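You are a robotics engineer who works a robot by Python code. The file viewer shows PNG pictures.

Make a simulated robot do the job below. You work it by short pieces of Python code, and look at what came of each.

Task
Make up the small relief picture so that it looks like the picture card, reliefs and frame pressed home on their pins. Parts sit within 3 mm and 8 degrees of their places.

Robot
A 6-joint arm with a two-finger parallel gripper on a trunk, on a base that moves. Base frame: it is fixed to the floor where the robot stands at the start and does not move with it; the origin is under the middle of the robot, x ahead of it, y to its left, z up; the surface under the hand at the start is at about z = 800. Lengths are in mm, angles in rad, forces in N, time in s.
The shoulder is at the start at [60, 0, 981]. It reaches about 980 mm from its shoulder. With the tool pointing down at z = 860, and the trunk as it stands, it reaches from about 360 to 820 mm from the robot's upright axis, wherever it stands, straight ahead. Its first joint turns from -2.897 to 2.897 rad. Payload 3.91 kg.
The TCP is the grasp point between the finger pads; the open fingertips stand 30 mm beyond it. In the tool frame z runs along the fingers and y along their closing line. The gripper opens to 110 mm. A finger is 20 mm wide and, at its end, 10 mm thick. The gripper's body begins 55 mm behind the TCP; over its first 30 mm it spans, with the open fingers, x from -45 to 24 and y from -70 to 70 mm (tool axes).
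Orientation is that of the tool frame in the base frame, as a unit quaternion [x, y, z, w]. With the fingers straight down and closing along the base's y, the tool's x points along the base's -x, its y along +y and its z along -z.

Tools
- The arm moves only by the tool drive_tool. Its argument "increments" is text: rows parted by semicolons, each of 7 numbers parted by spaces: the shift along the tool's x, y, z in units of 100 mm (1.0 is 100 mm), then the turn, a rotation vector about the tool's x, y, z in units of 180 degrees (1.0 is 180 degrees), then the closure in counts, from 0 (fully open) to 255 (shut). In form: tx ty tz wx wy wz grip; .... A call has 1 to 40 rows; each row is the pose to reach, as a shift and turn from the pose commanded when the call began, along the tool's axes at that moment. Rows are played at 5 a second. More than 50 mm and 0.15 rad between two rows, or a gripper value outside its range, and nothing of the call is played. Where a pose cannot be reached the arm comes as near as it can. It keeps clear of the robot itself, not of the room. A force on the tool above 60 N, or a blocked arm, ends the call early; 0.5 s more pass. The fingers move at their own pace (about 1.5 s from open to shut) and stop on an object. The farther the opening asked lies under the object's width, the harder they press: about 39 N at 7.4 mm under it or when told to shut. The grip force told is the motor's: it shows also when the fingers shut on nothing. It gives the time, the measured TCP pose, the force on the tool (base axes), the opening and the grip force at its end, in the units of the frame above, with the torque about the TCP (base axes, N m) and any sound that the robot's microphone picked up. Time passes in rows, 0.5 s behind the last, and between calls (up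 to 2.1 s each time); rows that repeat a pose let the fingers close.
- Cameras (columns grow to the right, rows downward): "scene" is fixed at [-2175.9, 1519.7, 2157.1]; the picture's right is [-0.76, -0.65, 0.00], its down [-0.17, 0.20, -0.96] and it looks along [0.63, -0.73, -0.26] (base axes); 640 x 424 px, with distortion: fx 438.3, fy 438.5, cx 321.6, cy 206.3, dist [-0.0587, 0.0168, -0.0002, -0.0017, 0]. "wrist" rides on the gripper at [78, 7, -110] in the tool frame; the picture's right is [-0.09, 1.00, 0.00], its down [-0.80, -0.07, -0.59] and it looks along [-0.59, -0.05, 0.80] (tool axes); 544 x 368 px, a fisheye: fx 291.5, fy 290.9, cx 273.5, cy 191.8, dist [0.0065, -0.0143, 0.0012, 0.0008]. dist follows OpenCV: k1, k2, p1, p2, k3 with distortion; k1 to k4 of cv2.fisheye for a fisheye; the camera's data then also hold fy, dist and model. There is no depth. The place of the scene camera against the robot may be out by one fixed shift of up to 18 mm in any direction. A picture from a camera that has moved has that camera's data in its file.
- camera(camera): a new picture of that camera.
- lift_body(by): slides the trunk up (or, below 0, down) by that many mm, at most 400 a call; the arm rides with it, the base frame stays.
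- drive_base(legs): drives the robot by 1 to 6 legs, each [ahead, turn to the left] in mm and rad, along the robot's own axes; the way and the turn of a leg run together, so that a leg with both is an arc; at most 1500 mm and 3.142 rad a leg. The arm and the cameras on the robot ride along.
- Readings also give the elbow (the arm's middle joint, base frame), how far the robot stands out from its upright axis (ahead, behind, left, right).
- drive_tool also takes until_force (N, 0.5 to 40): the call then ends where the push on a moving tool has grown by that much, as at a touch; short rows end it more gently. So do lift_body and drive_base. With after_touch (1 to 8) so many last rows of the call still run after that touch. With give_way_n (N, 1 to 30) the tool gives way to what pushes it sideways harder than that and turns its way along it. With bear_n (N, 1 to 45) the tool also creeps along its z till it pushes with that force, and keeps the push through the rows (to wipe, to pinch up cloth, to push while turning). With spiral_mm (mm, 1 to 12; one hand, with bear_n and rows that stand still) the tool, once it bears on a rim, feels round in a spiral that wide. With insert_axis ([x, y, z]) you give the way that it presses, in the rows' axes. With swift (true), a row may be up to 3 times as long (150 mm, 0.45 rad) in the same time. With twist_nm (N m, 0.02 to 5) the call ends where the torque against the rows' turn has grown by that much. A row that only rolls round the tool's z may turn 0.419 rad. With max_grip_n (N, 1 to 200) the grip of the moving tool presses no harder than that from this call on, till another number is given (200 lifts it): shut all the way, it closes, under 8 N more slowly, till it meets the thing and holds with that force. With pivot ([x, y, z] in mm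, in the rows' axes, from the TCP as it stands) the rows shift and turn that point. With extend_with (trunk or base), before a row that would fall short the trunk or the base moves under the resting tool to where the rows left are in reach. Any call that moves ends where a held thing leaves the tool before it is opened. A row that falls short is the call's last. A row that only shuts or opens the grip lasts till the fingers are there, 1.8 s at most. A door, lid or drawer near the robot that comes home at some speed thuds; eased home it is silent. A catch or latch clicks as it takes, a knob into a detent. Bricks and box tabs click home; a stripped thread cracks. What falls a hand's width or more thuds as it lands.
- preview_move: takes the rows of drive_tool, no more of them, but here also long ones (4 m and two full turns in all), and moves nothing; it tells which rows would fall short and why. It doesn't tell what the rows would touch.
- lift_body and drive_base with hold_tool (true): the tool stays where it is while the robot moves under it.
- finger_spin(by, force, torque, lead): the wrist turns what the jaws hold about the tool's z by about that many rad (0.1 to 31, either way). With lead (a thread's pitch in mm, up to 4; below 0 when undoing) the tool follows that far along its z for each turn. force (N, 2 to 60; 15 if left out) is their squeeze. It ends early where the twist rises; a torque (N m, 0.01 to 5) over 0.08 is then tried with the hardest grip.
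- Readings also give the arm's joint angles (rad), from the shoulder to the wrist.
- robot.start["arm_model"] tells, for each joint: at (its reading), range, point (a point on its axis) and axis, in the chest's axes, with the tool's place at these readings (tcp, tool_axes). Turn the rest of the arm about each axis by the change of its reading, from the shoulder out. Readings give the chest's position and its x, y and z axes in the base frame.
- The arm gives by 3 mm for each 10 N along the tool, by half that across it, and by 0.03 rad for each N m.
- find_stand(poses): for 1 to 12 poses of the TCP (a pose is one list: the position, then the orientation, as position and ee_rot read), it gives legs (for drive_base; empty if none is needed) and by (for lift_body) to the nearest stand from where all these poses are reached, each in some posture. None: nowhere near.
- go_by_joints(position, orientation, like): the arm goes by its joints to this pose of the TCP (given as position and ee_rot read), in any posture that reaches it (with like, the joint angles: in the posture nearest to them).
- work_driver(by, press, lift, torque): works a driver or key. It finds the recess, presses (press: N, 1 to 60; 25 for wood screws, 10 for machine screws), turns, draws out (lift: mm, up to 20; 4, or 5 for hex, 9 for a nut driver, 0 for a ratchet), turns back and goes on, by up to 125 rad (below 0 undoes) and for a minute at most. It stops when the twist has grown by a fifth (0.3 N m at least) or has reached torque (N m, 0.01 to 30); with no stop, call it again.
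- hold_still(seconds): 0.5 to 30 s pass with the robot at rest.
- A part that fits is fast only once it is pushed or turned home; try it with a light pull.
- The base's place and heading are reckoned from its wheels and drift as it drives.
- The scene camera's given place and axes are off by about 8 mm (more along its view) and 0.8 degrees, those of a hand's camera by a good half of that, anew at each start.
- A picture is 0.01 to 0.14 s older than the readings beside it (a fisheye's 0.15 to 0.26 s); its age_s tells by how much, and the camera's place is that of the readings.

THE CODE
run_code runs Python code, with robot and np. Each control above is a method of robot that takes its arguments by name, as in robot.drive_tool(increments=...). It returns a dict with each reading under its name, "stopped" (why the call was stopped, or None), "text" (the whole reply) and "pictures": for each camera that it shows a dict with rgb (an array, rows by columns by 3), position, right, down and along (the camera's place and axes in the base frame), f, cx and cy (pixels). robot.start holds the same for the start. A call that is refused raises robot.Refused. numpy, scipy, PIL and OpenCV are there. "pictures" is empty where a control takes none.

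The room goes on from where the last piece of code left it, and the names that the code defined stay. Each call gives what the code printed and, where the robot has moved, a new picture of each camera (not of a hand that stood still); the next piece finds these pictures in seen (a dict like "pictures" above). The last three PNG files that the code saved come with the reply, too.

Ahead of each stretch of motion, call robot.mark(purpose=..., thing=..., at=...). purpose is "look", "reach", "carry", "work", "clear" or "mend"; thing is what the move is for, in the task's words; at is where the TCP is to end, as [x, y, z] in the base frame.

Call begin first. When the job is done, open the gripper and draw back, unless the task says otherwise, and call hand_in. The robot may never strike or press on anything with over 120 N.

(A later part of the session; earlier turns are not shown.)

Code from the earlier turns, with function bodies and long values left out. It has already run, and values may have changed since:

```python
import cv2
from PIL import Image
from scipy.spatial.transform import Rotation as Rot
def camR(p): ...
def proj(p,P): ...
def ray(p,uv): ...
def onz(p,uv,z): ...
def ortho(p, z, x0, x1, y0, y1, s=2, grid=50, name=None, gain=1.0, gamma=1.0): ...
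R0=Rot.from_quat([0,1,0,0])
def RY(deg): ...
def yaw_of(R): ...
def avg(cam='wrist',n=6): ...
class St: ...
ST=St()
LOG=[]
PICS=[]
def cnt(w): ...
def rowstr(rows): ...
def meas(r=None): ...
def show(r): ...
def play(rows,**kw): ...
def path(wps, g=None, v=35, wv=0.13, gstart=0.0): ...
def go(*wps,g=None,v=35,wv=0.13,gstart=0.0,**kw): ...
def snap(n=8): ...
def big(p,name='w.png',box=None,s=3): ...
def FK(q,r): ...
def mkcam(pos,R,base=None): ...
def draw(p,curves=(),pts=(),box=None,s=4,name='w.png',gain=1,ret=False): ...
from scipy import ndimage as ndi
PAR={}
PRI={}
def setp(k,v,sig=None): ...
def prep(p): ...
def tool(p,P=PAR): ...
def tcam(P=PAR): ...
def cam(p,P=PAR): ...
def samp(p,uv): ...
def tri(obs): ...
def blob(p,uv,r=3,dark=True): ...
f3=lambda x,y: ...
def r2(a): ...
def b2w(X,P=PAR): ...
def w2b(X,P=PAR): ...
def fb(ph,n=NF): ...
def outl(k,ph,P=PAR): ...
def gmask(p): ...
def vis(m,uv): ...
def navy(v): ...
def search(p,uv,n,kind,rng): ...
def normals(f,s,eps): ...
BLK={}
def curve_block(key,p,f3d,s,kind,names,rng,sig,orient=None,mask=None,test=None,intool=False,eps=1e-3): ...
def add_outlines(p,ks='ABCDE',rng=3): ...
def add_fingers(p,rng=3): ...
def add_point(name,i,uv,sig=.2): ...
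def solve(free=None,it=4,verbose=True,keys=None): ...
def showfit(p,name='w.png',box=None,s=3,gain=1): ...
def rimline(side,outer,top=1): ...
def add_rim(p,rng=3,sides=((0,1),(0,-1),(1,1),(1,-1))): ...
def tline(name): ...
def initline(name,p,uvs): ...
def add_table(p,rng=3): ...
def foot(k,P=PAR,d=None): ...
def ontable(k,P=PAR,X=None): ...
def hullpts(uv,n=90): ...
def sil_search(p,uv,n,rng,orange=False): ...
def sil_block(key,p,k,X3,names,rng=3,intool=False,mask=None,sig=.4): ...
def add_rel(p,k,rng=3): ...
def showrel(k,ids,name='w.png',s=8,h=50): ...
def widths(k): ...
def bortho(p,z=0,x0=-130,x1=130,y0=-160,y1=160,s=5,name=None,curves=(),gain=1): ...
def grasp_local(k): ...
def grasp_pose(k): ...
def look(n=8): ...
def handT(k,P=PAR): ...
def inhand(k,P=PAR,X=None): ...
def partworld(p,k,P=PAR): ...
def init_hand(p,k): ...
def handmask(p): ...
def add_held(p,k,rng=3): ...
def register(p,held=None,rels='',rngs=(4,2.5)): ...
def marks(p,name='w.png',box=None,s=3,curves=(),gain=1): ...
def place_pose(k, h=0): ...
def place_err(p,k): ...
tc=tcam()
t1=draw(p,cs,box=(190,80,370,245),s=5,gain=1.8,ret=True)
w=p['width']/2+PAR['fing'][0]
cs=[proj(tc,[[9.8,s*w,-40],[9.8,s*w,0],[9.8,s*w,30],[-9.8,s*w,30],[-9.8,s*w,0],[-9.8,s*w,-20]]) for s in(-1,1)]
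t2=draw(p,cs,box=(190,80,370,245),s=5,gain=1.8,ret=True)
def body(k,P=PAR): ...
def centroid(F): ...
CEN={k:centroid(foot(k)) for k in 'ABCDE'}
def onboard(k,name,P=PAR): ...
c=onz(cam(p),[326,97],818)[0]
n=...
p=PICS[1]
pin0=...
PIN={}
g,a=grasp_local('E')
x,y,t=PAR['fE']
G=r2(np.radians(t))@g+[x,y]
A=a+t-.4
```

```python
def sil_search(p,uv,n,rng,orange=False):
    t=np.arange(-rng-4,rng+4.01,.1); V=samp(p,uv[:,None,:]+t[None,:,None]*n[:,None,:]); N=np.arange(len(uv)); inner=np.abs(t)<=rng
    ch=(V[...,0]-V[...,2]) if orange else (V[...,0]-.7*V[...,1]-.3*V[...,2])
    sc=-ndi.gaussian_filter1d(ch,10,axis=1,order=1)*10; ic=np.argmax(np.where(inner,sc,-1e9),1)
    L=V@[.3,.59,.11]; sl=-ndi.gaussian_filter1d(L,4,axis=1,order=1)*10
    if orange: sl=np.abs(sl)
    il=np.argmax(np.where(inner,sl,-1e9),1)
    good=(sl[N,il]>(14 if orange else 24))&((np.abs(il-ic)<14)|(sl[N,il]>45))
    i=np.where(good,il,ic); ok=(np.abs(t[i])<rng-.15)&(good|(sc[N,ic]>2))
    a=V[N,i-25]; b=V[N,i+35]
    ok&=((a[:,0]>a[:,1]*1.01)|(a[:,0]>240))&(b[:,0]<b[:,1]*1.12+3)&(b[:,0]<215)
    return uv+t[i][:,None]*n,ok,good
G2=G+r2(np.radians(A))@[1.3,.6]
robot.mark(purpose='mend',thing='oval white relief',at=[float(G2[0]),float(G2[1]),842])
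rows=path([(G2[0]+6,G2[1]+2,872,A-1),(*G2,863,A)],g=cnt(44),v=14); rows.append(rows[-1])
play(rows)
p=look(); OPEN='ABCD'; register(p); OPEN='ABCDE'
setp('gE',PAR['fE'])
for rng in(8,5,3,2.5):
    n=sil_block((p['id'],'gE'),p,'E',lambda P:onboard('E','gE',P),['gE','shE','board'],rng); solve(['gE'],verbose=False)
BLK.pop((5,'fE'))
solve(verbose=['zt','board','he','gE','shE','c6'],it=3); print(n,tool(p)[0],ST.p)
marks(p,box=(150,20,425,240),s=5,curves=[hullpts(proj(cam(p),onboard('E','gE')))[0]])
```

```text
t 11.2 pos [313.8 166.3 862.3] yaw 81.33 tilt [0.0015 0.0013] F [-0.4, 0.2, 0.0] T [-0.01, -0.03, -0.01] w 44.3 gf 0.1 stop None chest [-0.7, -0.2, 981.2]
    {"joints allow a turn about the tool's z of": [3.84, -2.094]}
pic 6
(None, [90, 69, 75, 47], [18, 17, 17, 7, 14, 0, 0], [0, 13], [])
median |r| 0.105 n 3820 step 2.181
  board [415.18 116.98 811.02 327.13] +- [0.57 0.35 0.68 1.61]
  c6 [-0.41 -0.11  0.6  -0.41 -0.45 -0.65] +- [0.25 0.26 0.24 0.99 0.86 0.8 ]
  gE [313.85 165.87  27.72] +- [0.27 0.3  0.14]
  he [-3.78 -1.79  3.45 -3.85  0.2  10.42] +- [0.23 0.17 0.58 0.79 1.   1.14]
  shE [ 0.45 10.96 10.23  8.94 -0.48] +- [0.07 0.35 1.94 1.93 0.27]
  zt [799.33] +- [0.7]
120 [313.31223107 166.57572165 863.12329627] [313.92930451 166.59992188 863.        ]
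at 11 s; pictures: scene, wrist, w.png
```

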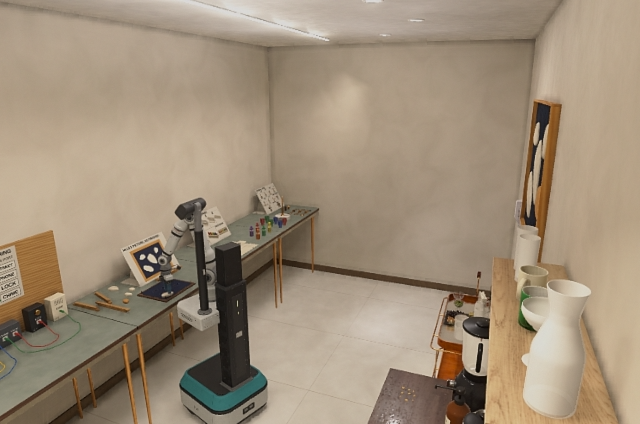

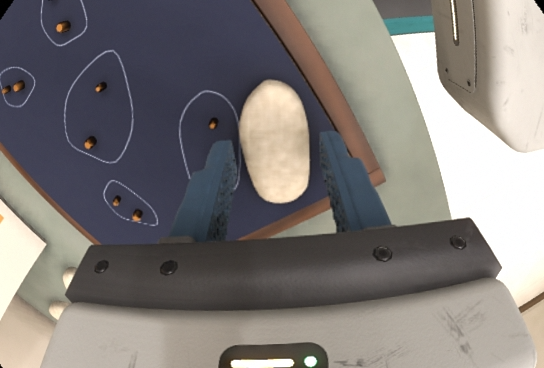

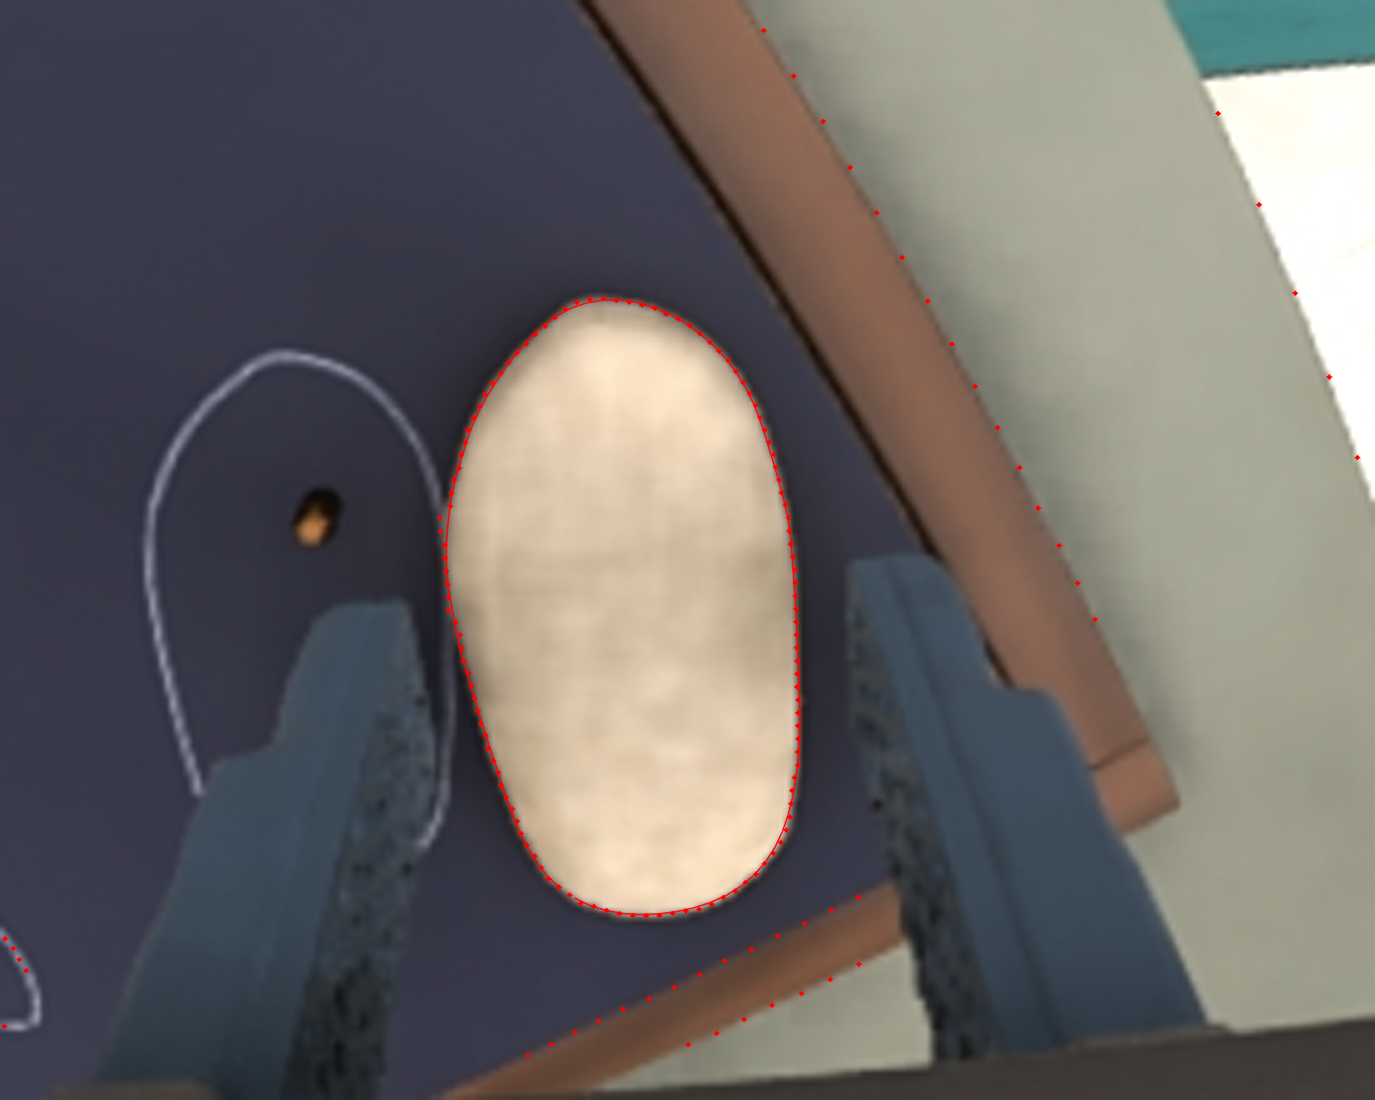

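```python
g,a=grasp_local('E'); x,y,t=PAR['gE']; G=r2(np.radians(t))@g+[x,y]; A=a+t-.4
G2=G+r2(np.radians(A))@[1.3,.3]+[.4,0]; print(G2,A)
rows=[(np.array([*G2,z]),RY(A+.15),cnt(44)) for z in (859,854,849,845,843.5,842.5,841.8,841.1,840.4,839.7,839,838.3)]
r=play(rows,until_force=2.0); print(r['text'])
p=look(); OPEN='ABCD'; register(p); OPEN='ABCDE'
n=sil_block((p['id'],'gE'),p,'E',lambda P:onboard('E','gE',P),['gE','shE','board'],3); solve(['c%d'%p['id']]); print(tool(p)[0])
```

```text
[314.68211836 166.8265524 ] 82.32357417472113
t 13.8 pos [315.4 166.7 842.5] yaw 82.46 tilt [0.0002 0.0028] F [0.7, -0.3, 0.1] T [-0.03, -0.02, -0.02] w 44.3 gf 0.0 stop stopped in row 10: the force on the tool changed by as much as was asked; the commanded pose now lies on the row's line, as far along as the tool got chest [-0.8, -0.3, 981.2]
    {"joints allow a turn about the tool's z of": [3.84, -2.094], 'stopped in row 10': "the force on the tool changed by as much as was asked; the commanded pose now lies on the row's line, as far along as the tool got"}
time: 13.8
position: [315.4, 166.7, 842.5]
ee_rot: [-0.659, 0.752, 0.001, 0.001]
wrist_force: [0.7, -0.3, 0.1]
wrist_torque: [-0.03, -0.02, -0.02]
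width: 44.3
grip_force: 0.0
joint angles: [-0.576, 0.192, 0.0, 2.513, 0.005, 0.435, -0.866]
elbow: [154.5, 61.7, 1366.4]
joints allow a turn about the tool's z of: [3.84, -2.094]
trunk travel left (down, up): [-406.0, 204.0]
robot x, y, heading: [-2.2, -3.0, 0.002]
stands out: [374.0, 260.0, 266.0, 263.0]
chest position: [-0.8, -0.3, 981.2]
chest axes: [[1.0, 0.0, 0.0], [0.0, 1.0, 0.0], [0.0, 0.0, 1.0]]
stopped in row 10: the force on the tool changed by as much as was asked; the commanded pose now lies on the row's line, as far along as the tool got
pic 7
(None, [88, 25, 64, 44], [13, 13, 15, 0, 3, 0, 0], [0, 11], [])
median |r| 0.104 n 369 step 0.006
  c7 [-0.7  -0.22 -0.15 -1.23 -1.21  0.16] +- [0.03 0.05 0.07 0.52 0.53 0.35]
[314.87236878 166.41994553 841.21679166]
at 14 s; pictures: scene, wrist
```

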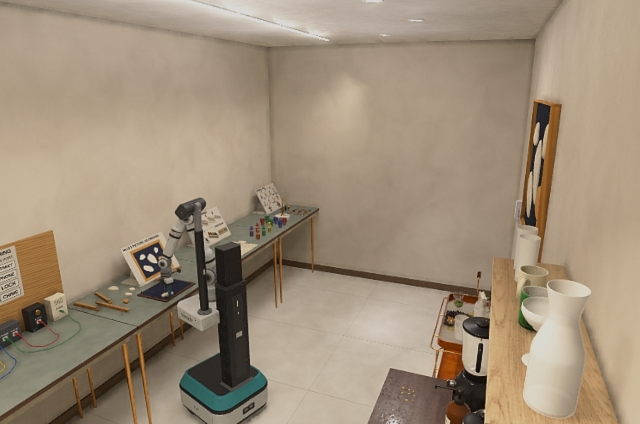

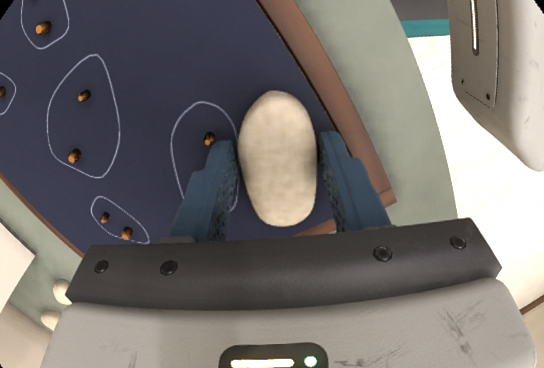

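```python
ST.p=np.array([*G2,841.2]); ST.R=RY(A+.15)
def play(rows,**kw):
    p0=ST.p.copy()
    r=robot.drive_tool(increments=rowstr(rows),**kw); LOG.append(r); ST.last=r; ST.g=rows[-1][2]
    if r['stopped'] and "row's line" in r['stopped'] and 'after_touch' not in kw:
        i=int(r['stopped'].split('row ')[1].split(':')[0])-1; b=np.array(rows[i][0],float); a=np.array(rows[i-1][0],float) if i else p0
        d=b-a; d/=max(np.linalg.norm(d),1e-9); ST.p=a+d*((meas(r)[0]-a)@d); ST.R=rows[i][1]; ST.g=rows[i][2]
    elif r['stopped'] or 'bear_n' in kw or 'give_way_n' in kw:
        ST.p,ST.R=meas(r)
    else:
        ST.p=np.array(rows[-1][0],float); ST.R=rows[-1][1]
    show(r); return r
def show(r):
    p,R=meas(r); z=R.apply([0,0,1])
    print('t',r['time'],'pos',p,'yaw %.2f'%yaw_of(R),'tilt',np.round(z[:2],4),'F',r['wrist_force'],'T',r['wrist_torque'],'w',r['width'],'gf',r['grip_force'],'chest z',r['chest position'][2])
    ex={k:v for k,v in r.items() if k not in robot.start and k!='pictures' and not k.startswith('joints allow')}
    if ex: print('   ',ex)
q=ST.p+[0,0,.8]
play([(q,ST.R,ST.g),(q,ST.R,255)],max_grip_n=12)
def init_hand(p,k,src=None,zname=('zt',0)):
    t,R=tool(p); L=R*R0.inv(); x,y,a=PAR[src or 't'+k]
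    for key in [key for key,b in BLK.items() if 'h'+k in b['names']]: BLK.pop(key)
    pos=L.inv().apply(np.array([x,y,PAR[zname[0]][zname[1]]])-t); Rl=L.inv()*Rot.from_euler('z',a,degrees=True)
    az=a-yaw_of(R); tl=(Rl*Rot.from_euler('z',-az,degrees=True)).as_rotvec()*1e3
    setp('h'+k,[*pos,tl[0],tl[1],az],[3,3,3,30,30,10])
    def f(P):
        X,Rw=partworld(p,k,P); z=Rw.apply([0,0,1]); return np.array([(X[2]-P[zname[0]][zname[1]])/.15,z[0]/.004,z[1]/.004])*.3
    BLK[(p['id'],'rest'+k)]=dict(f=f,names=['c%d'%p['id'],'h'+k,zname[0]],sig=.3,sc=3,m=np.zeros((0,2)),pic=p['id'])
p=look(); init_hand(p,'E','gE',('board',2)); register(p,'E'); print(PAR['hE'],tool(p)[0]); print(place_pose('E',11)[0],yaw_of(place_pose('E')[1]))
marks(p,box=(190,70,370,245),s=5)
```

```text
t 14.8 pos [315.6 165.9 842.4] yaw 82.46 tilt [0.0002 0.0028] F [-1.1, -0.5, 0.0] T [-0.02, -0.01, 0.02] w 38.5 gf 10.0 chest z 981.2
pic 8
(72, [88, 26, 64, 43, 44], [13, 14, 22, 0, 0, 0, 0], [0, 11], [])
[ -0.7418613    0.65632806 -30.85462249   1.87808668   0.40082516 -54.18664593] [314.83430103 166.34026729 841.97504797]
[354.64033378 161.69964928 852.87417883] 72.92984311133017
at 15 s; pictures: scene, wrist, w.png
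```

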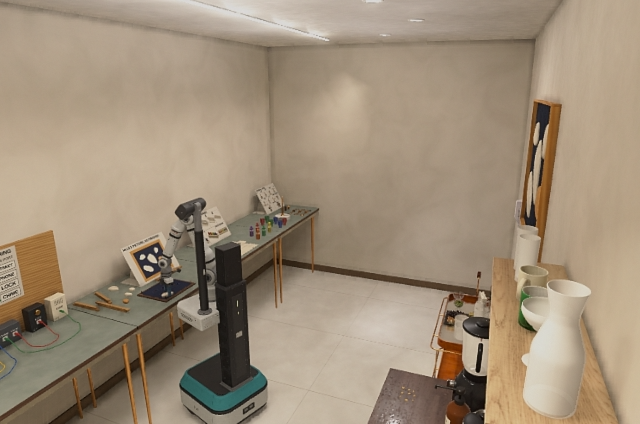

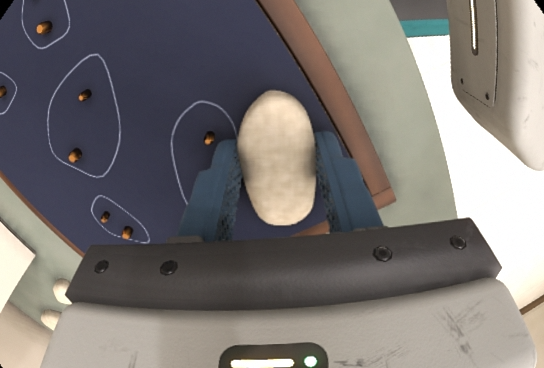

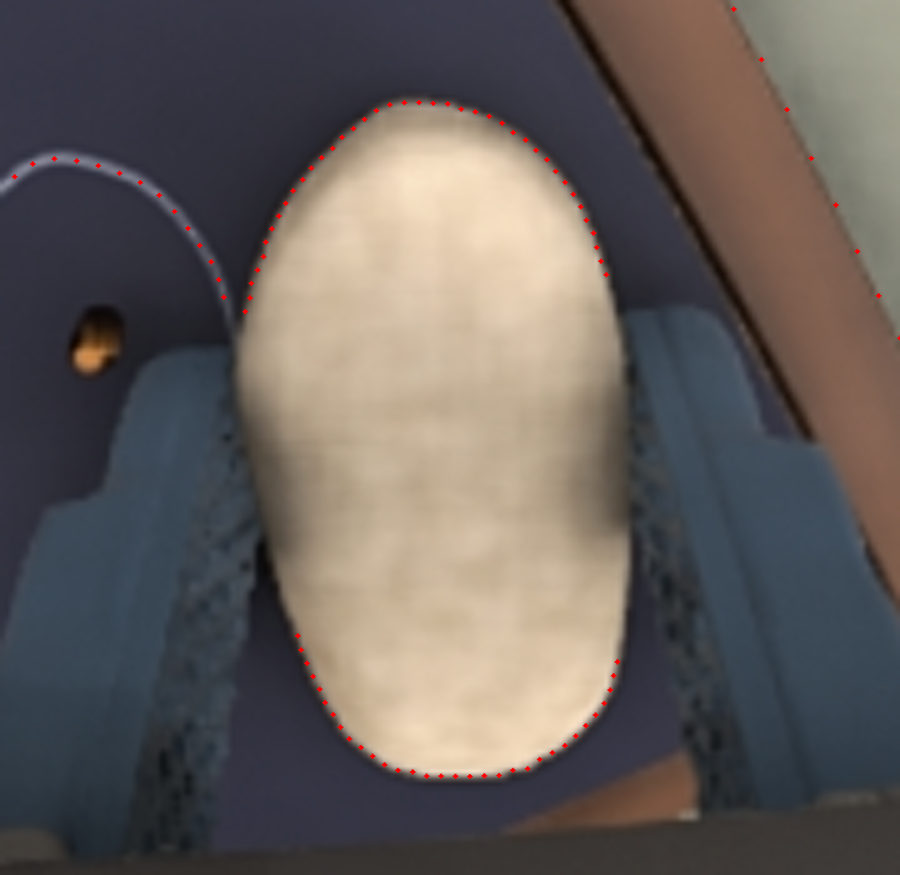

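```python
def rehand(k,sig=(.6,.6,.3,8,8,1)):
    for key in [key for key,b in BLK.items() if 'h'+k in b['names']]: BLK.pop(key)
    setp('h'+k,PAR['h'+k].copy(),sig)
t,R=place_pose('E',11); a=yaw_of(R); t=t+[0,.3,0]
robot.mark(purpose='carry',thing='oval white relief',at=[float(t[0]),float(t[1]),float(t[2]-11)])
rows=path([(ST.p[0]+.3,ST.p[1],853.5,A),(330,165,856,79),(*t,a)],v=12); rows.append(rows[-1]); play(rows)
h0=PAR['hE'].copy(); rehand('E')
p=look(); add_held(p,'E'); r=BLK[(p['id'],'hE')]['f'](PAR); print('before refit',r.mean(),r.std())
register(p,'E'); print(h0,PAR['hE']); place_err(p,'E'); print(ST.p,tool(p)[0]); marks(p,box=(150,50,400,245),s=5)
```

```text
t 16.4 pos [353.  160.9 854. ] yaw 72.91 tilt [0.0016 0.0012] F [-0.9, 1.0, -0.5] T [0.01, -0.03, 0.0] w 38.5 gf 9.8 chest z 981.2
pic 9
before refit -0.09126932251088893 0.34454750507021736
(72, [90, 85, 25, 49, 0], [18, 19, 20, 9, 5, 0, 0], [0, 30], [])
[ -0.7418613    0.65632806 -30.85462249   1.87808668   0.40082516 -54.18664593] [ -0.84233283   0.65378785 -30.6598649    6.33028224   2.93889294 -54.23638846]
part err (base) xy [-1.07 -0.41] height 10.87 yaw 0.34 tilt [0.0054 0.0046]
[354.64033378 161.99964928 852.87417883] [353.60173305 161.49772828 852.54648257]
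at 16 s; pictures: scene, wrist, w.png
```

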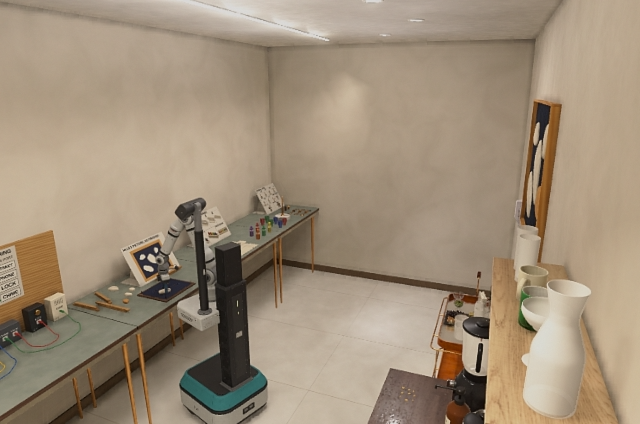

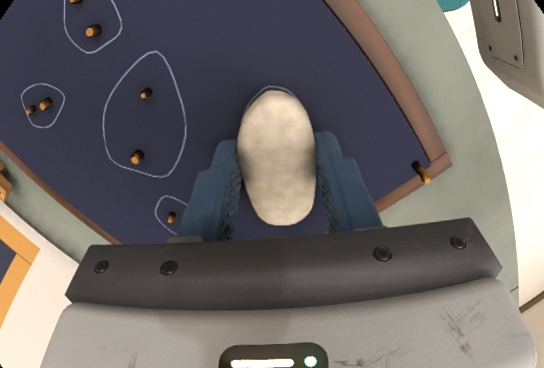

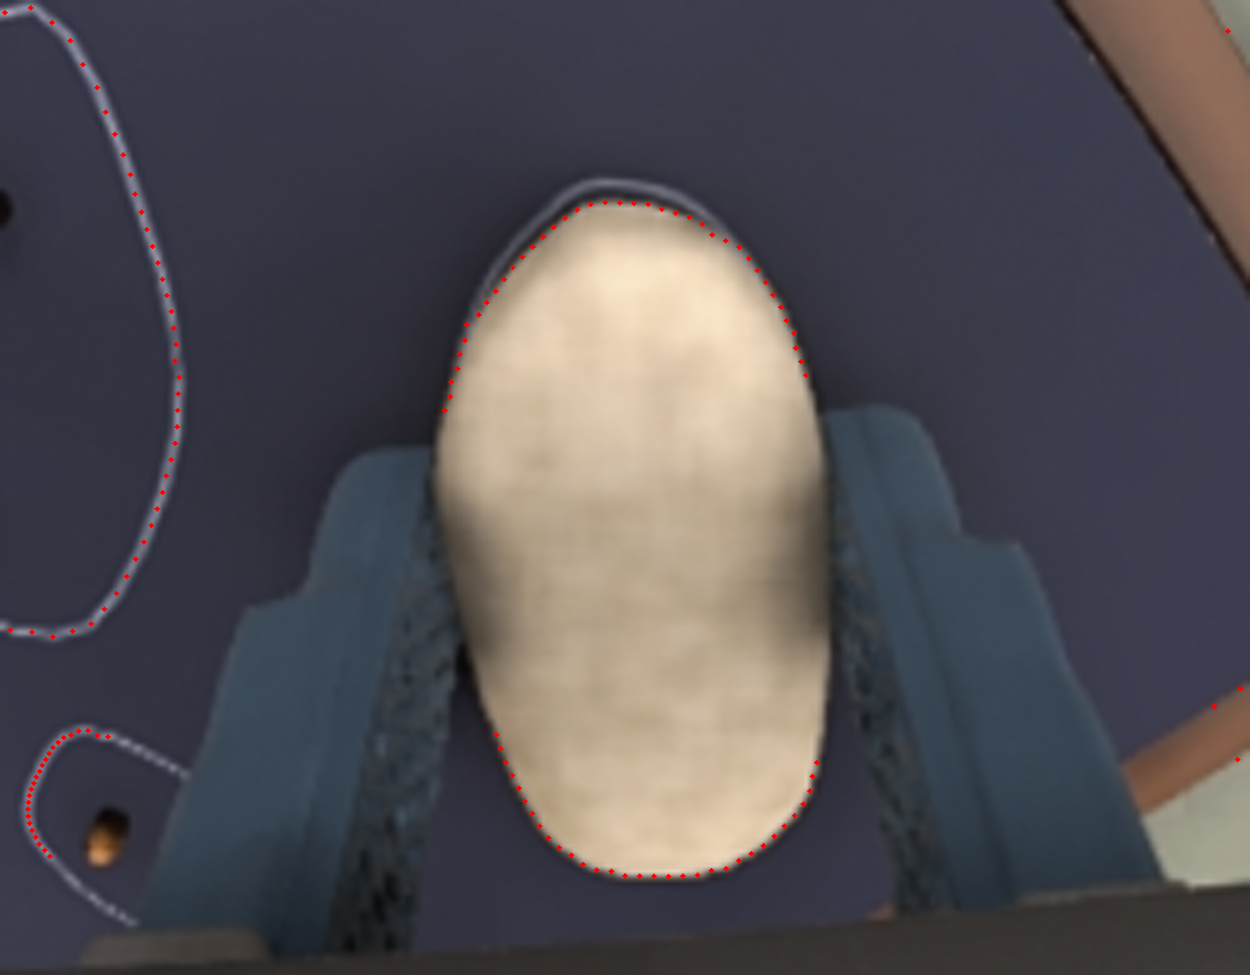

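```python
PAR['hE']=h0.copy(); e,da=place_err(p,'E')
q=ST.p-[e[0],e[1],e[2]]; R=RY(yaw_of(ST.R)-da)
rows=[(q+[0,0,h],R,255) for h in (10,9,8,7,6,5,4,3,2,1,0,-1,-2)]
r=play(rows,until_force=5)
rehand('E'); p=look(); register(p,'E'); print(h0,PAR['hE']); place_err(p,'E'); print(ST.p,tool(p)[0]); marks(p,box=(150,50,400,245),s=5)
```

```text
part err (base) xy [-1.05 -0.31] height 10.67 yaw 0.39 tilt [0.0004 0.0034]
t 18.4 pos [356.1 162.2 848.3] yaw 72.34 tilt [-0.0016 -0.0012] F [-0.4, -0.7, 0.1] T [-0.02, 0.02, 0.01] w 38.5 gf 10.1 chest z 981.2
    {'stopped in row 8': "the force on the tool changed by as much as was asked; the commanded pose now lies on the row's line, as far along as the tool got"}
pic 10
(72, [90, 85, 21, 51, 0], [17, 16, 20, 10, 6, 0, 0], [0, 32], [])
[ -0.7418613    0.65632806 -30.85462249   1.87808668   0.40082516 -54.18664593] [ -0.76883535   0.56399554 -30.72349413   1.53178578   2.91399391 -54.08803271]
part err (base) xy [ 0.54 -0.22] height 6.61 yaw -0.36 tilt [0.0034 0.0042]
[355.68754699 162.31332053 848.3       ] [355.19665029 161.57915407 848.35419494]
at 18 s; pictures: scene, wrist, w.png
```

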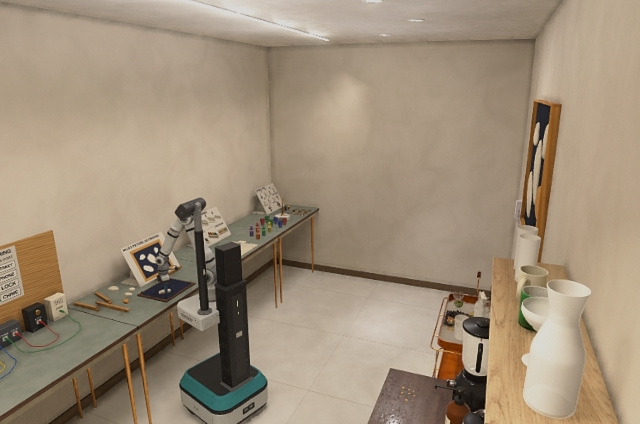

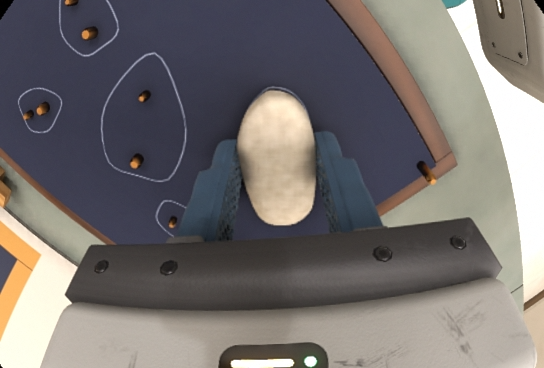

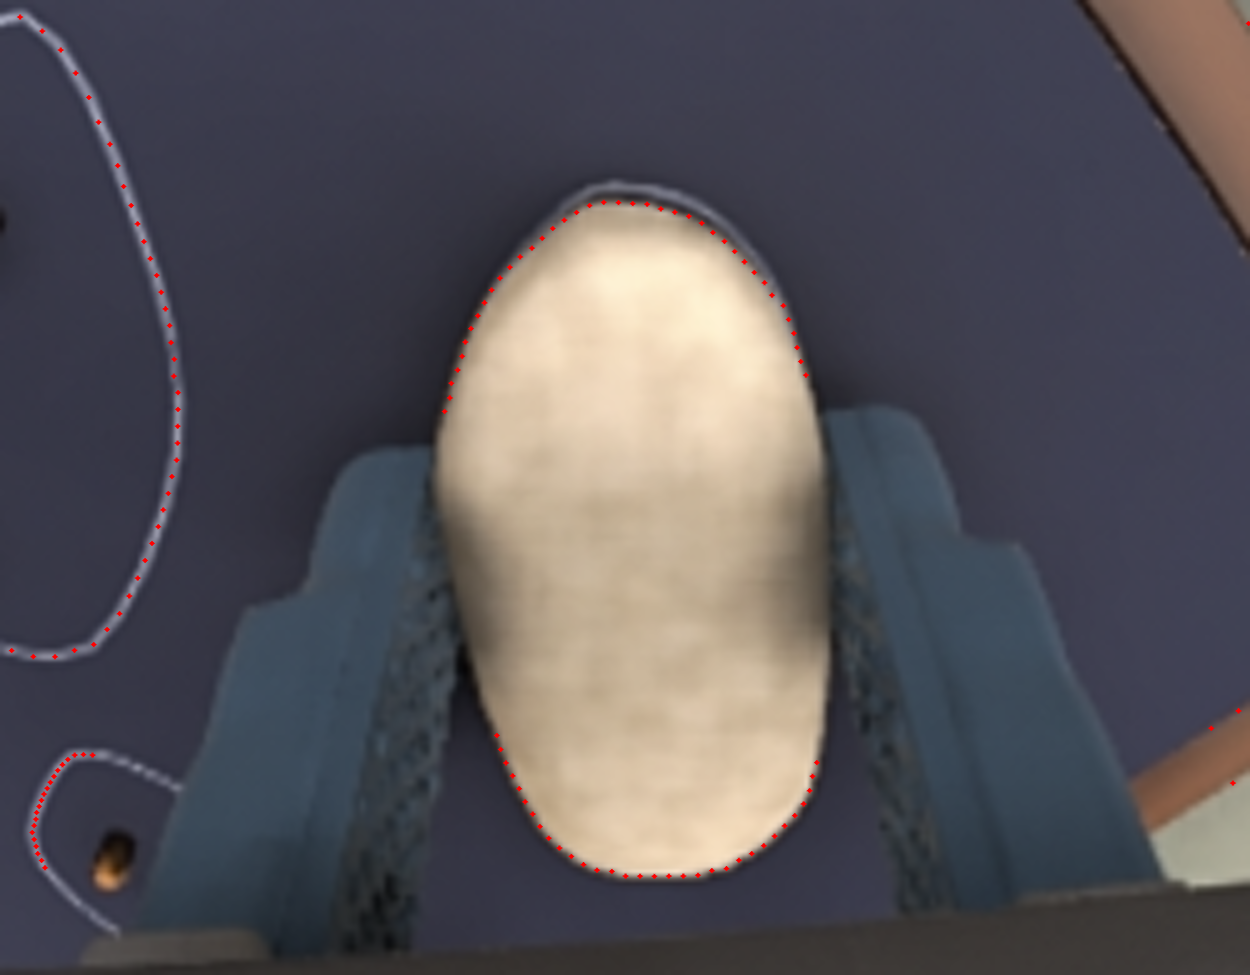

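```python
robot.mark(purpose='work',thing='oval white relief',at=[355.2,162.4,842])
q=np.array([355.2,162.5,841.9]); R=RY(yaw_of(ST.R)+.3)
rows=[(q+[0,0,h],R,255) for h in (6,5,4,3,2.5,2.5,2.5)]
r=play(rows,max_grip_n=20)
rehand('E'); p=look(); register(p,'E'); print(h0,PAR['hE']); place_err(p,'E'); print(ST.p,tool(p)[0]); draw(p,box=(70,10,400,245),s=5,gain=1.3)
```

```text
t 19.9 pos [354.  161.3 845.6] yaw 73.01 tilt [-0.0032 -0.0024] F [-0.6, -1.0, -1.0] T [-0.04, -0.02, 0.03] w 37.8 gf 18.5 chest z 981.2
    {'mean force': [-0.3, -0.43, -0.33]}
pic 11
(71, [90, 85, 24, 51, 0], [15, 16, 20, 9, 5, 0, 0], [0, 30], [])
[ -0.7418613    0.65632806 -30.85462249   1.87808668   0.40082516 -54.18664593] [ -0.9772543    0.60866845 -30.58060465   3.94677888   0.55362515 -54.18740878]
part err (base) xy [-0.12 -0.78] height 2.63 yaw 0.07 tilt [0.0065 0.0024]
[355.2 162.5 844.4] [354.6741309  161.24565985 844.2267854 ]
at 20 s; pictures: scene, wrist, w.png
```

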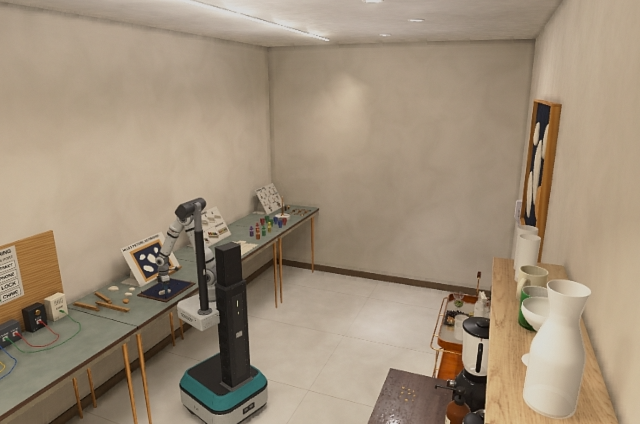

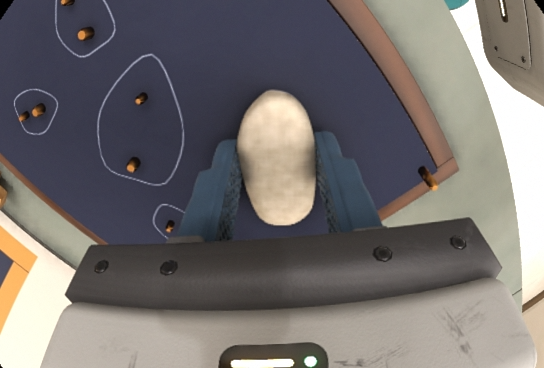

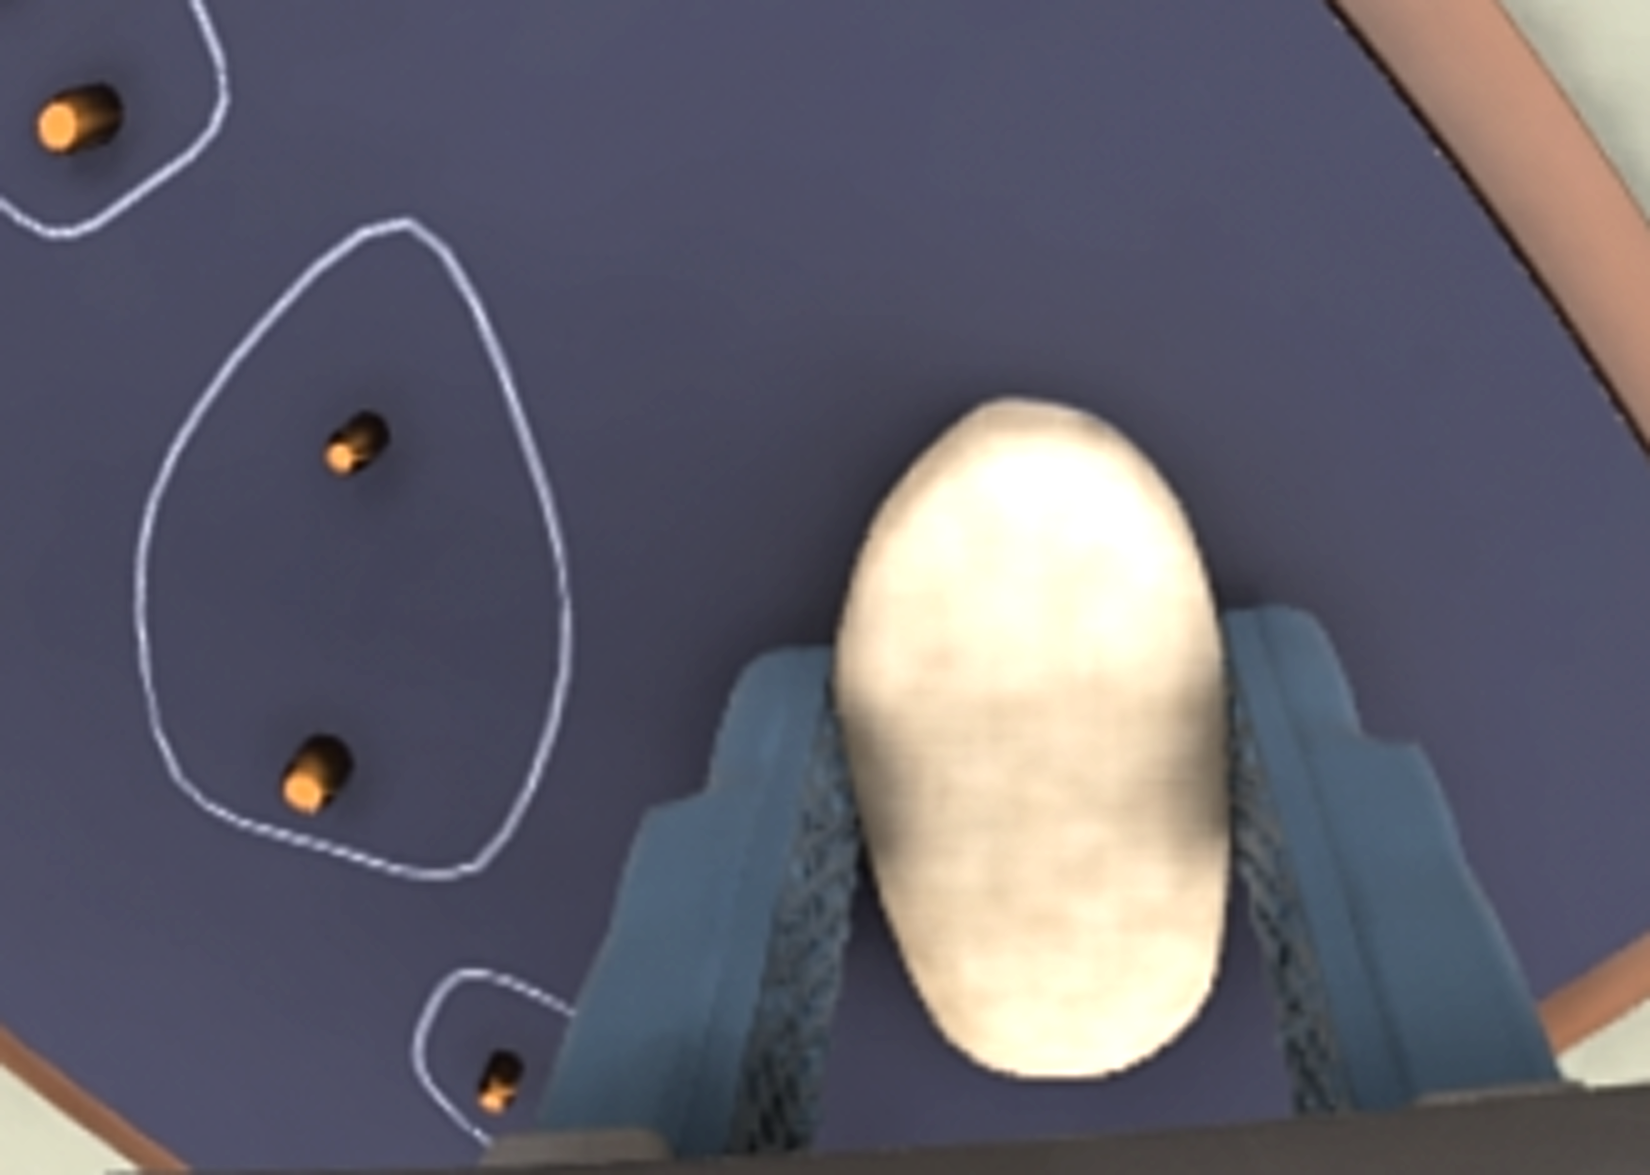

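```python
rows=[(q+[0,0,h],R,255) for h in (1.5,0,-1.5,-3,-4.5,-6,-7.5,-7.5,-7.5)]
r=play(rows,max_grip_n=32); print(r['text'])
rehand('E',(.6,.6,.6,8,8,1)); p=look(); register(p,'E'); print(h0,PAR['hE']); place_err(p,'E'); print(ST.p,tool(p)[0]); draw(p,box=(170,60,400,245),s=6,gain=1.3)
```

```text
t 21.8 pos [354.3 162.3 843.3] yaw 73.01 tilt [-0.0016 -0.0012] F [-2.3, -2.4, 20.4] T [-0.03, 0.08, 0.03] w 38.0 gf 30.5 chest z 980.9
    {'mean force': [-2.24, -1.34, 21.34], 'heard': 'snap'}
time: 21.8
position: [354.3, 162.3, 843.3]
ee_rot: [-0.595, 0.804, 0.0, -0.001]
wrist_force: [-2.3, -2.4, 20.4]
mean force: [-2.24, -1.34, 21.34]
wrist_torque: [-0.03, 0.08, 0.03]
width: 38.0
grip_force: 30.5
joint angles: [-0.501, 0.25, 0.0, 2.419, 0.002, 0.475, -0.773]
elbow: [178.4, 65.5, 1358.6]
joints allow a turn about the tool's z of: [3.665, -2.269]
trunk travel left (down, up): [-406.0, 204.0]
robot x, y, heading: [-2.2, -3.0, 0.002]
stands out: [416.0, 260.0, 265.0, 263.0]
chest position: [-0.9, -2.0, 980.9]
chest axes: [[1.0, 0.0, 0.001], [0.0, 1.0, 0.0005], [-0.001, -0.0005, 1.0]]
heard: snap
pic 12
(71, [90, 85, 24, 51, 0], [15, 15, 20, 9, 5, 0, 0], [0, 30], [])
[ -0.7418613    0.65632806 -30.85462249   1.87808668   0.40082516 -54.18664593] [ -0.93864558   0.60671663 -30.40545473   6.07810202   5.54570523 -54.22053423]
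part err (base) xy [-0.17 -0.71] height 0.47 yaw 0.14 tilt [0.0083 0.0063]
[355.2 162.5 834.4] [354.56847087 161.27260122 841.89154621]
at 22 s; pictures: scene, wrist, w.png
```

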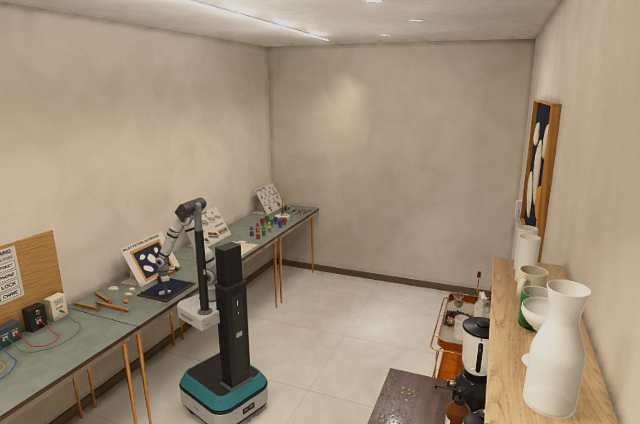

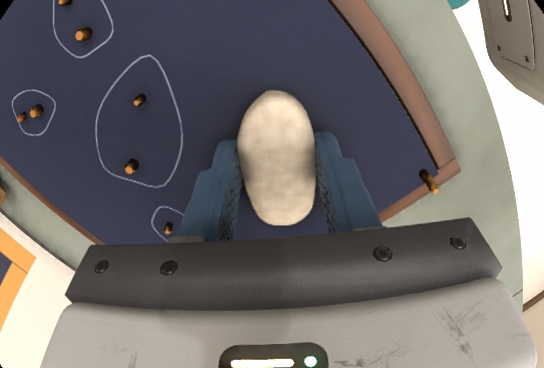

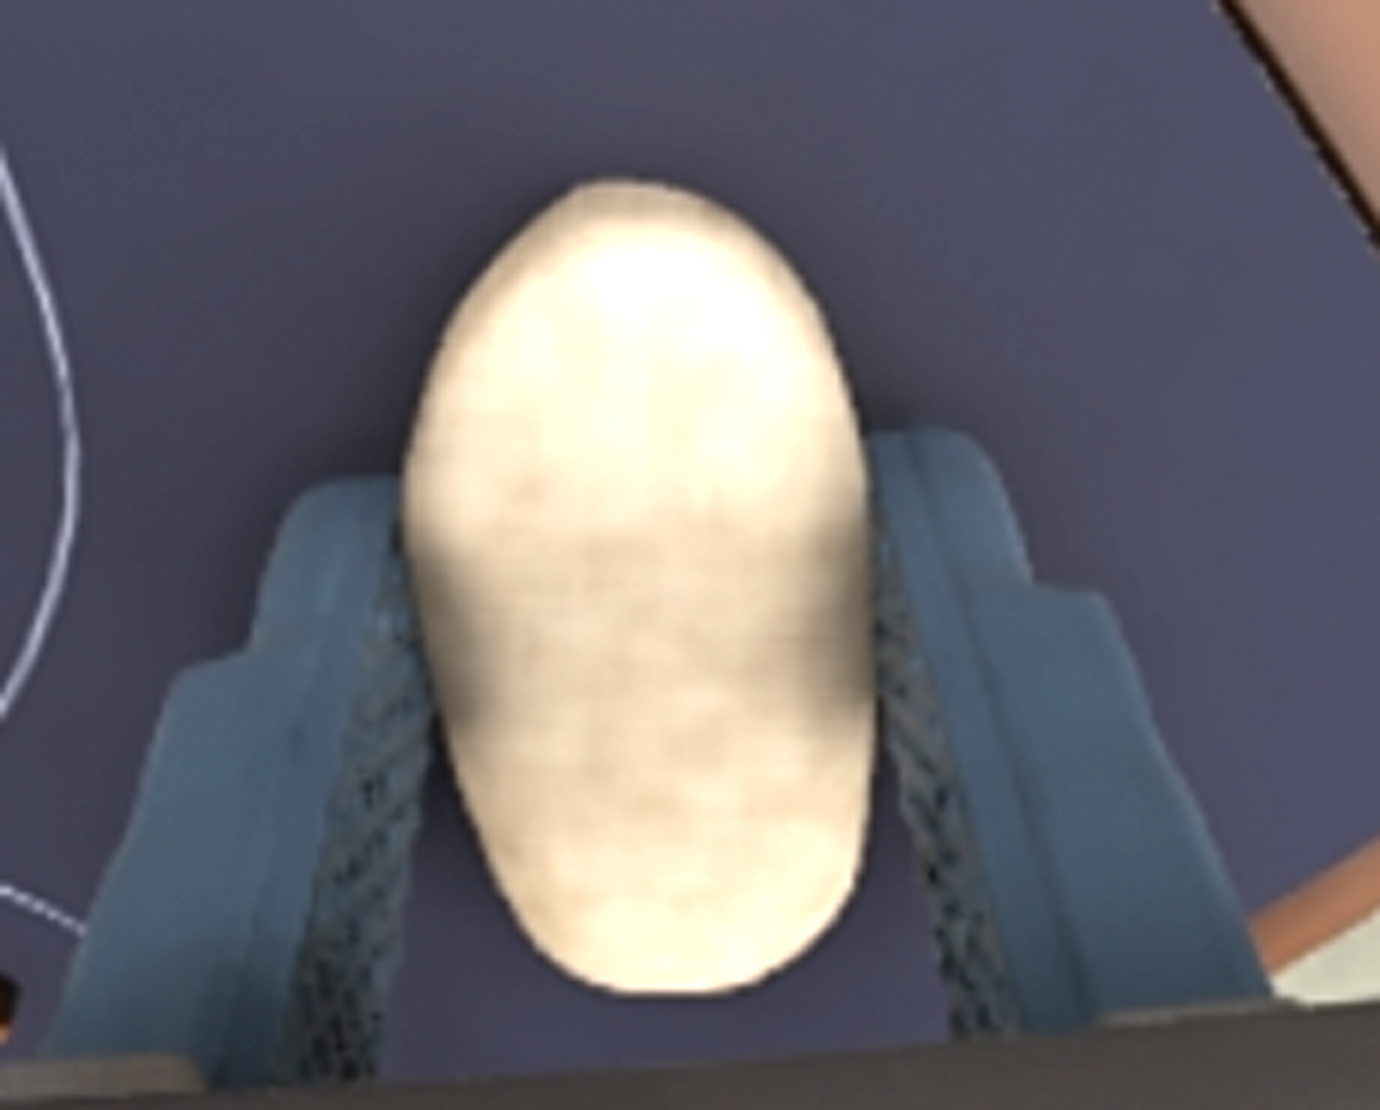

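```python
rows=[(q+[-.2,-.2,h],R,255) for h in (-4,-1,.5,1.2,1.2,1.2,1.2)]
r=play(rows)
hp=PAR['hE'].copy(); rehand('E',(.6,.6,.3,8,8,1)); p=look(); register(p,'E'); print(PAR['hE']); place_err(p,'E'); print(ST.p,tool(p)[0],p['p0'])
```

```text
t 23.3 pos [354.3 162.4 843.3] yaw 73.01 tilt [-0.0016 -0.0012] F [-1.2, -1.5, -3.5] T [0.09, -0.06, 0.01] w 38.0 gf 30.5 chest z 981.6
    {'mean force': [-0.89, -0.47, -3.27]}
pic 13
(71, [90, 85, 24, 51, 0], [15, 13, 20, 9, 5, 0, 0], [0, 30], [])
[ -1.00502406   0.61506581 -30.31757515   8.65292258   7.78035463 -54.22778807]
part err (base) xy [-0.19 -0.76] height 0.57 yaw 0.14 tilt [0.0113 0.0079]
[355.  162.3 843.1] [354.56732189 161.29101827 841.89795205] [354.19653339 162.15414637 843.07742202]
at 23 s; pictures: scene, wrist
```

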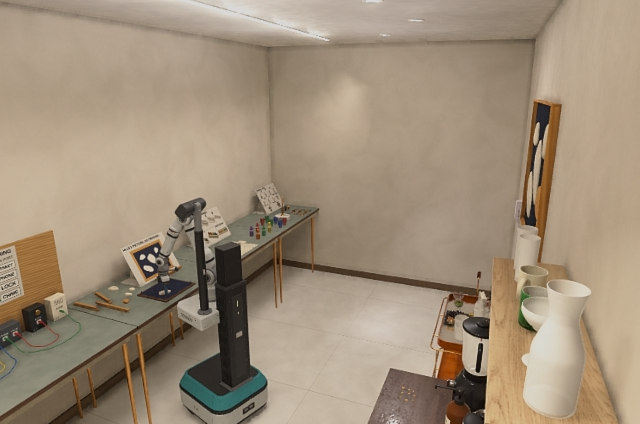

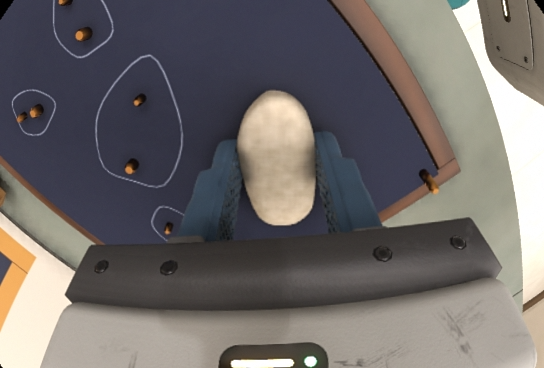

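```python
for i in (12,13): PRI['c%d'%i]=(np.zeros(6),np.array([3,3,3,5,5,5.]))
TH=np.radians(18.7)
def uv_(X): X=np.asarray(X,float); return np.concatenate([X[...,:2]@r2(TH),X[...,2:]],-1)
for o in ([(0,f3(1100,466)),(5,f3(113,682))],[(0,f3(1081,505)),(5,f3(42,690))],[(0,f3(648,632)),(1,f3(22,382))],[(0,f3(678,651)),(1,f3(27,430))],[(1,f3(622,642)),(2,f3(68,462))]):
    X,res=tri(o); print(np.round(uv_(X),1),res)
def onv(i,uv,v):
    c=cam(PICS[i]); d=uv_(ray(c,uv)[0]); o=uv_(c['position']); return o+d*(v-o[1])/d[1]
v0=uv_(X)[1]
print('left edge',onv(2,f3(68,462),v0),onv(2,f3(1,402),v0))
print('corner right',uv_(onz(cam(PICS[0]),f3(573,643),801)))
print('A,B',uv_([*grasp_pose('A')[0],0]),grasp_pose('A')[1],uv_([*grasp_pose('B')[0],0]),grasp_pose('B')[1],'L1a',uv_(PAR['L1a']))
print('wall',uv_(onz(cam(PICS[0]),[f3(1500,570),f3(1620,515)],800)))
draw(PICS[2],box=(0,110,110,300),s=6,name='a.png')
# card plane picture for several leans
def cardview(i,tilt,u0,s=1.5):
    hs=330-np.arange(int(350*s))/s; vs=40-np.arange(int(480*s))/s; H,V=np.meshgrid(hs,vs,indexing='ij')
    U=u0+H*np.sin(np.radians(tilt)); X=np.concatenate([np.stack([U,V],-1)@r2(TH).T,(800+H*np.cos(np.radians(tilt)))[...,None]],-1)
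    uv=proj(cam(PICS[i]),X).astype(np.float32); return cv2.remap(PICS[i]['rgb'],uv[...,0],uv[...,1],cv2.INTER_CUBIC)
u0=uv_(X)[0]
Image.fromarray(np.vstack([np.hstack([cv2.addWeighted(cardview(0,t,u0),.5,cardview(1,t,u0),.5,0) for t in ts]) for ts in((25,30),(35,40))])).save('b.png')
```

```text
[632.2 -36.7 815.4] [array([-0.1 , -0.01]), array([0.08, 0.15])]
[641.3 -56.8 832.3] [array([-0.68, -0.07]), array([0.53, 1.02])]
[ 630.7 -339.1  817.8] [array([-0.08, -0.04]), array([0.03, 0.11])]
[ 642.6 -319.8  833.7] [array([0.34, 0.17]), array([-0.14, -0.44])]
[624.1  21.2 803.3] [array([-0.03,  0.3 ]), array([ 0.11, -0.37])]
left edge [624.67427782  21.23344342 803.42194076] [556.76727603  21.23344342 857.29760537]
corner right [[ 628.98265676 -403.53453369  801.        ]]
A,B [779.63095596 118.89285286   0.        ] 20.287354866991905 [646.62747248  76.41905334   0.        ] 18.003730849470685 L1a [585.22811786 -98.47383287 821.88861675]
wall [[869.28526597 277.57024431 800.        ]
 [871.55838942 424.94096189 800.        ]]
at 23 s; pictures: a.png, b.png
```

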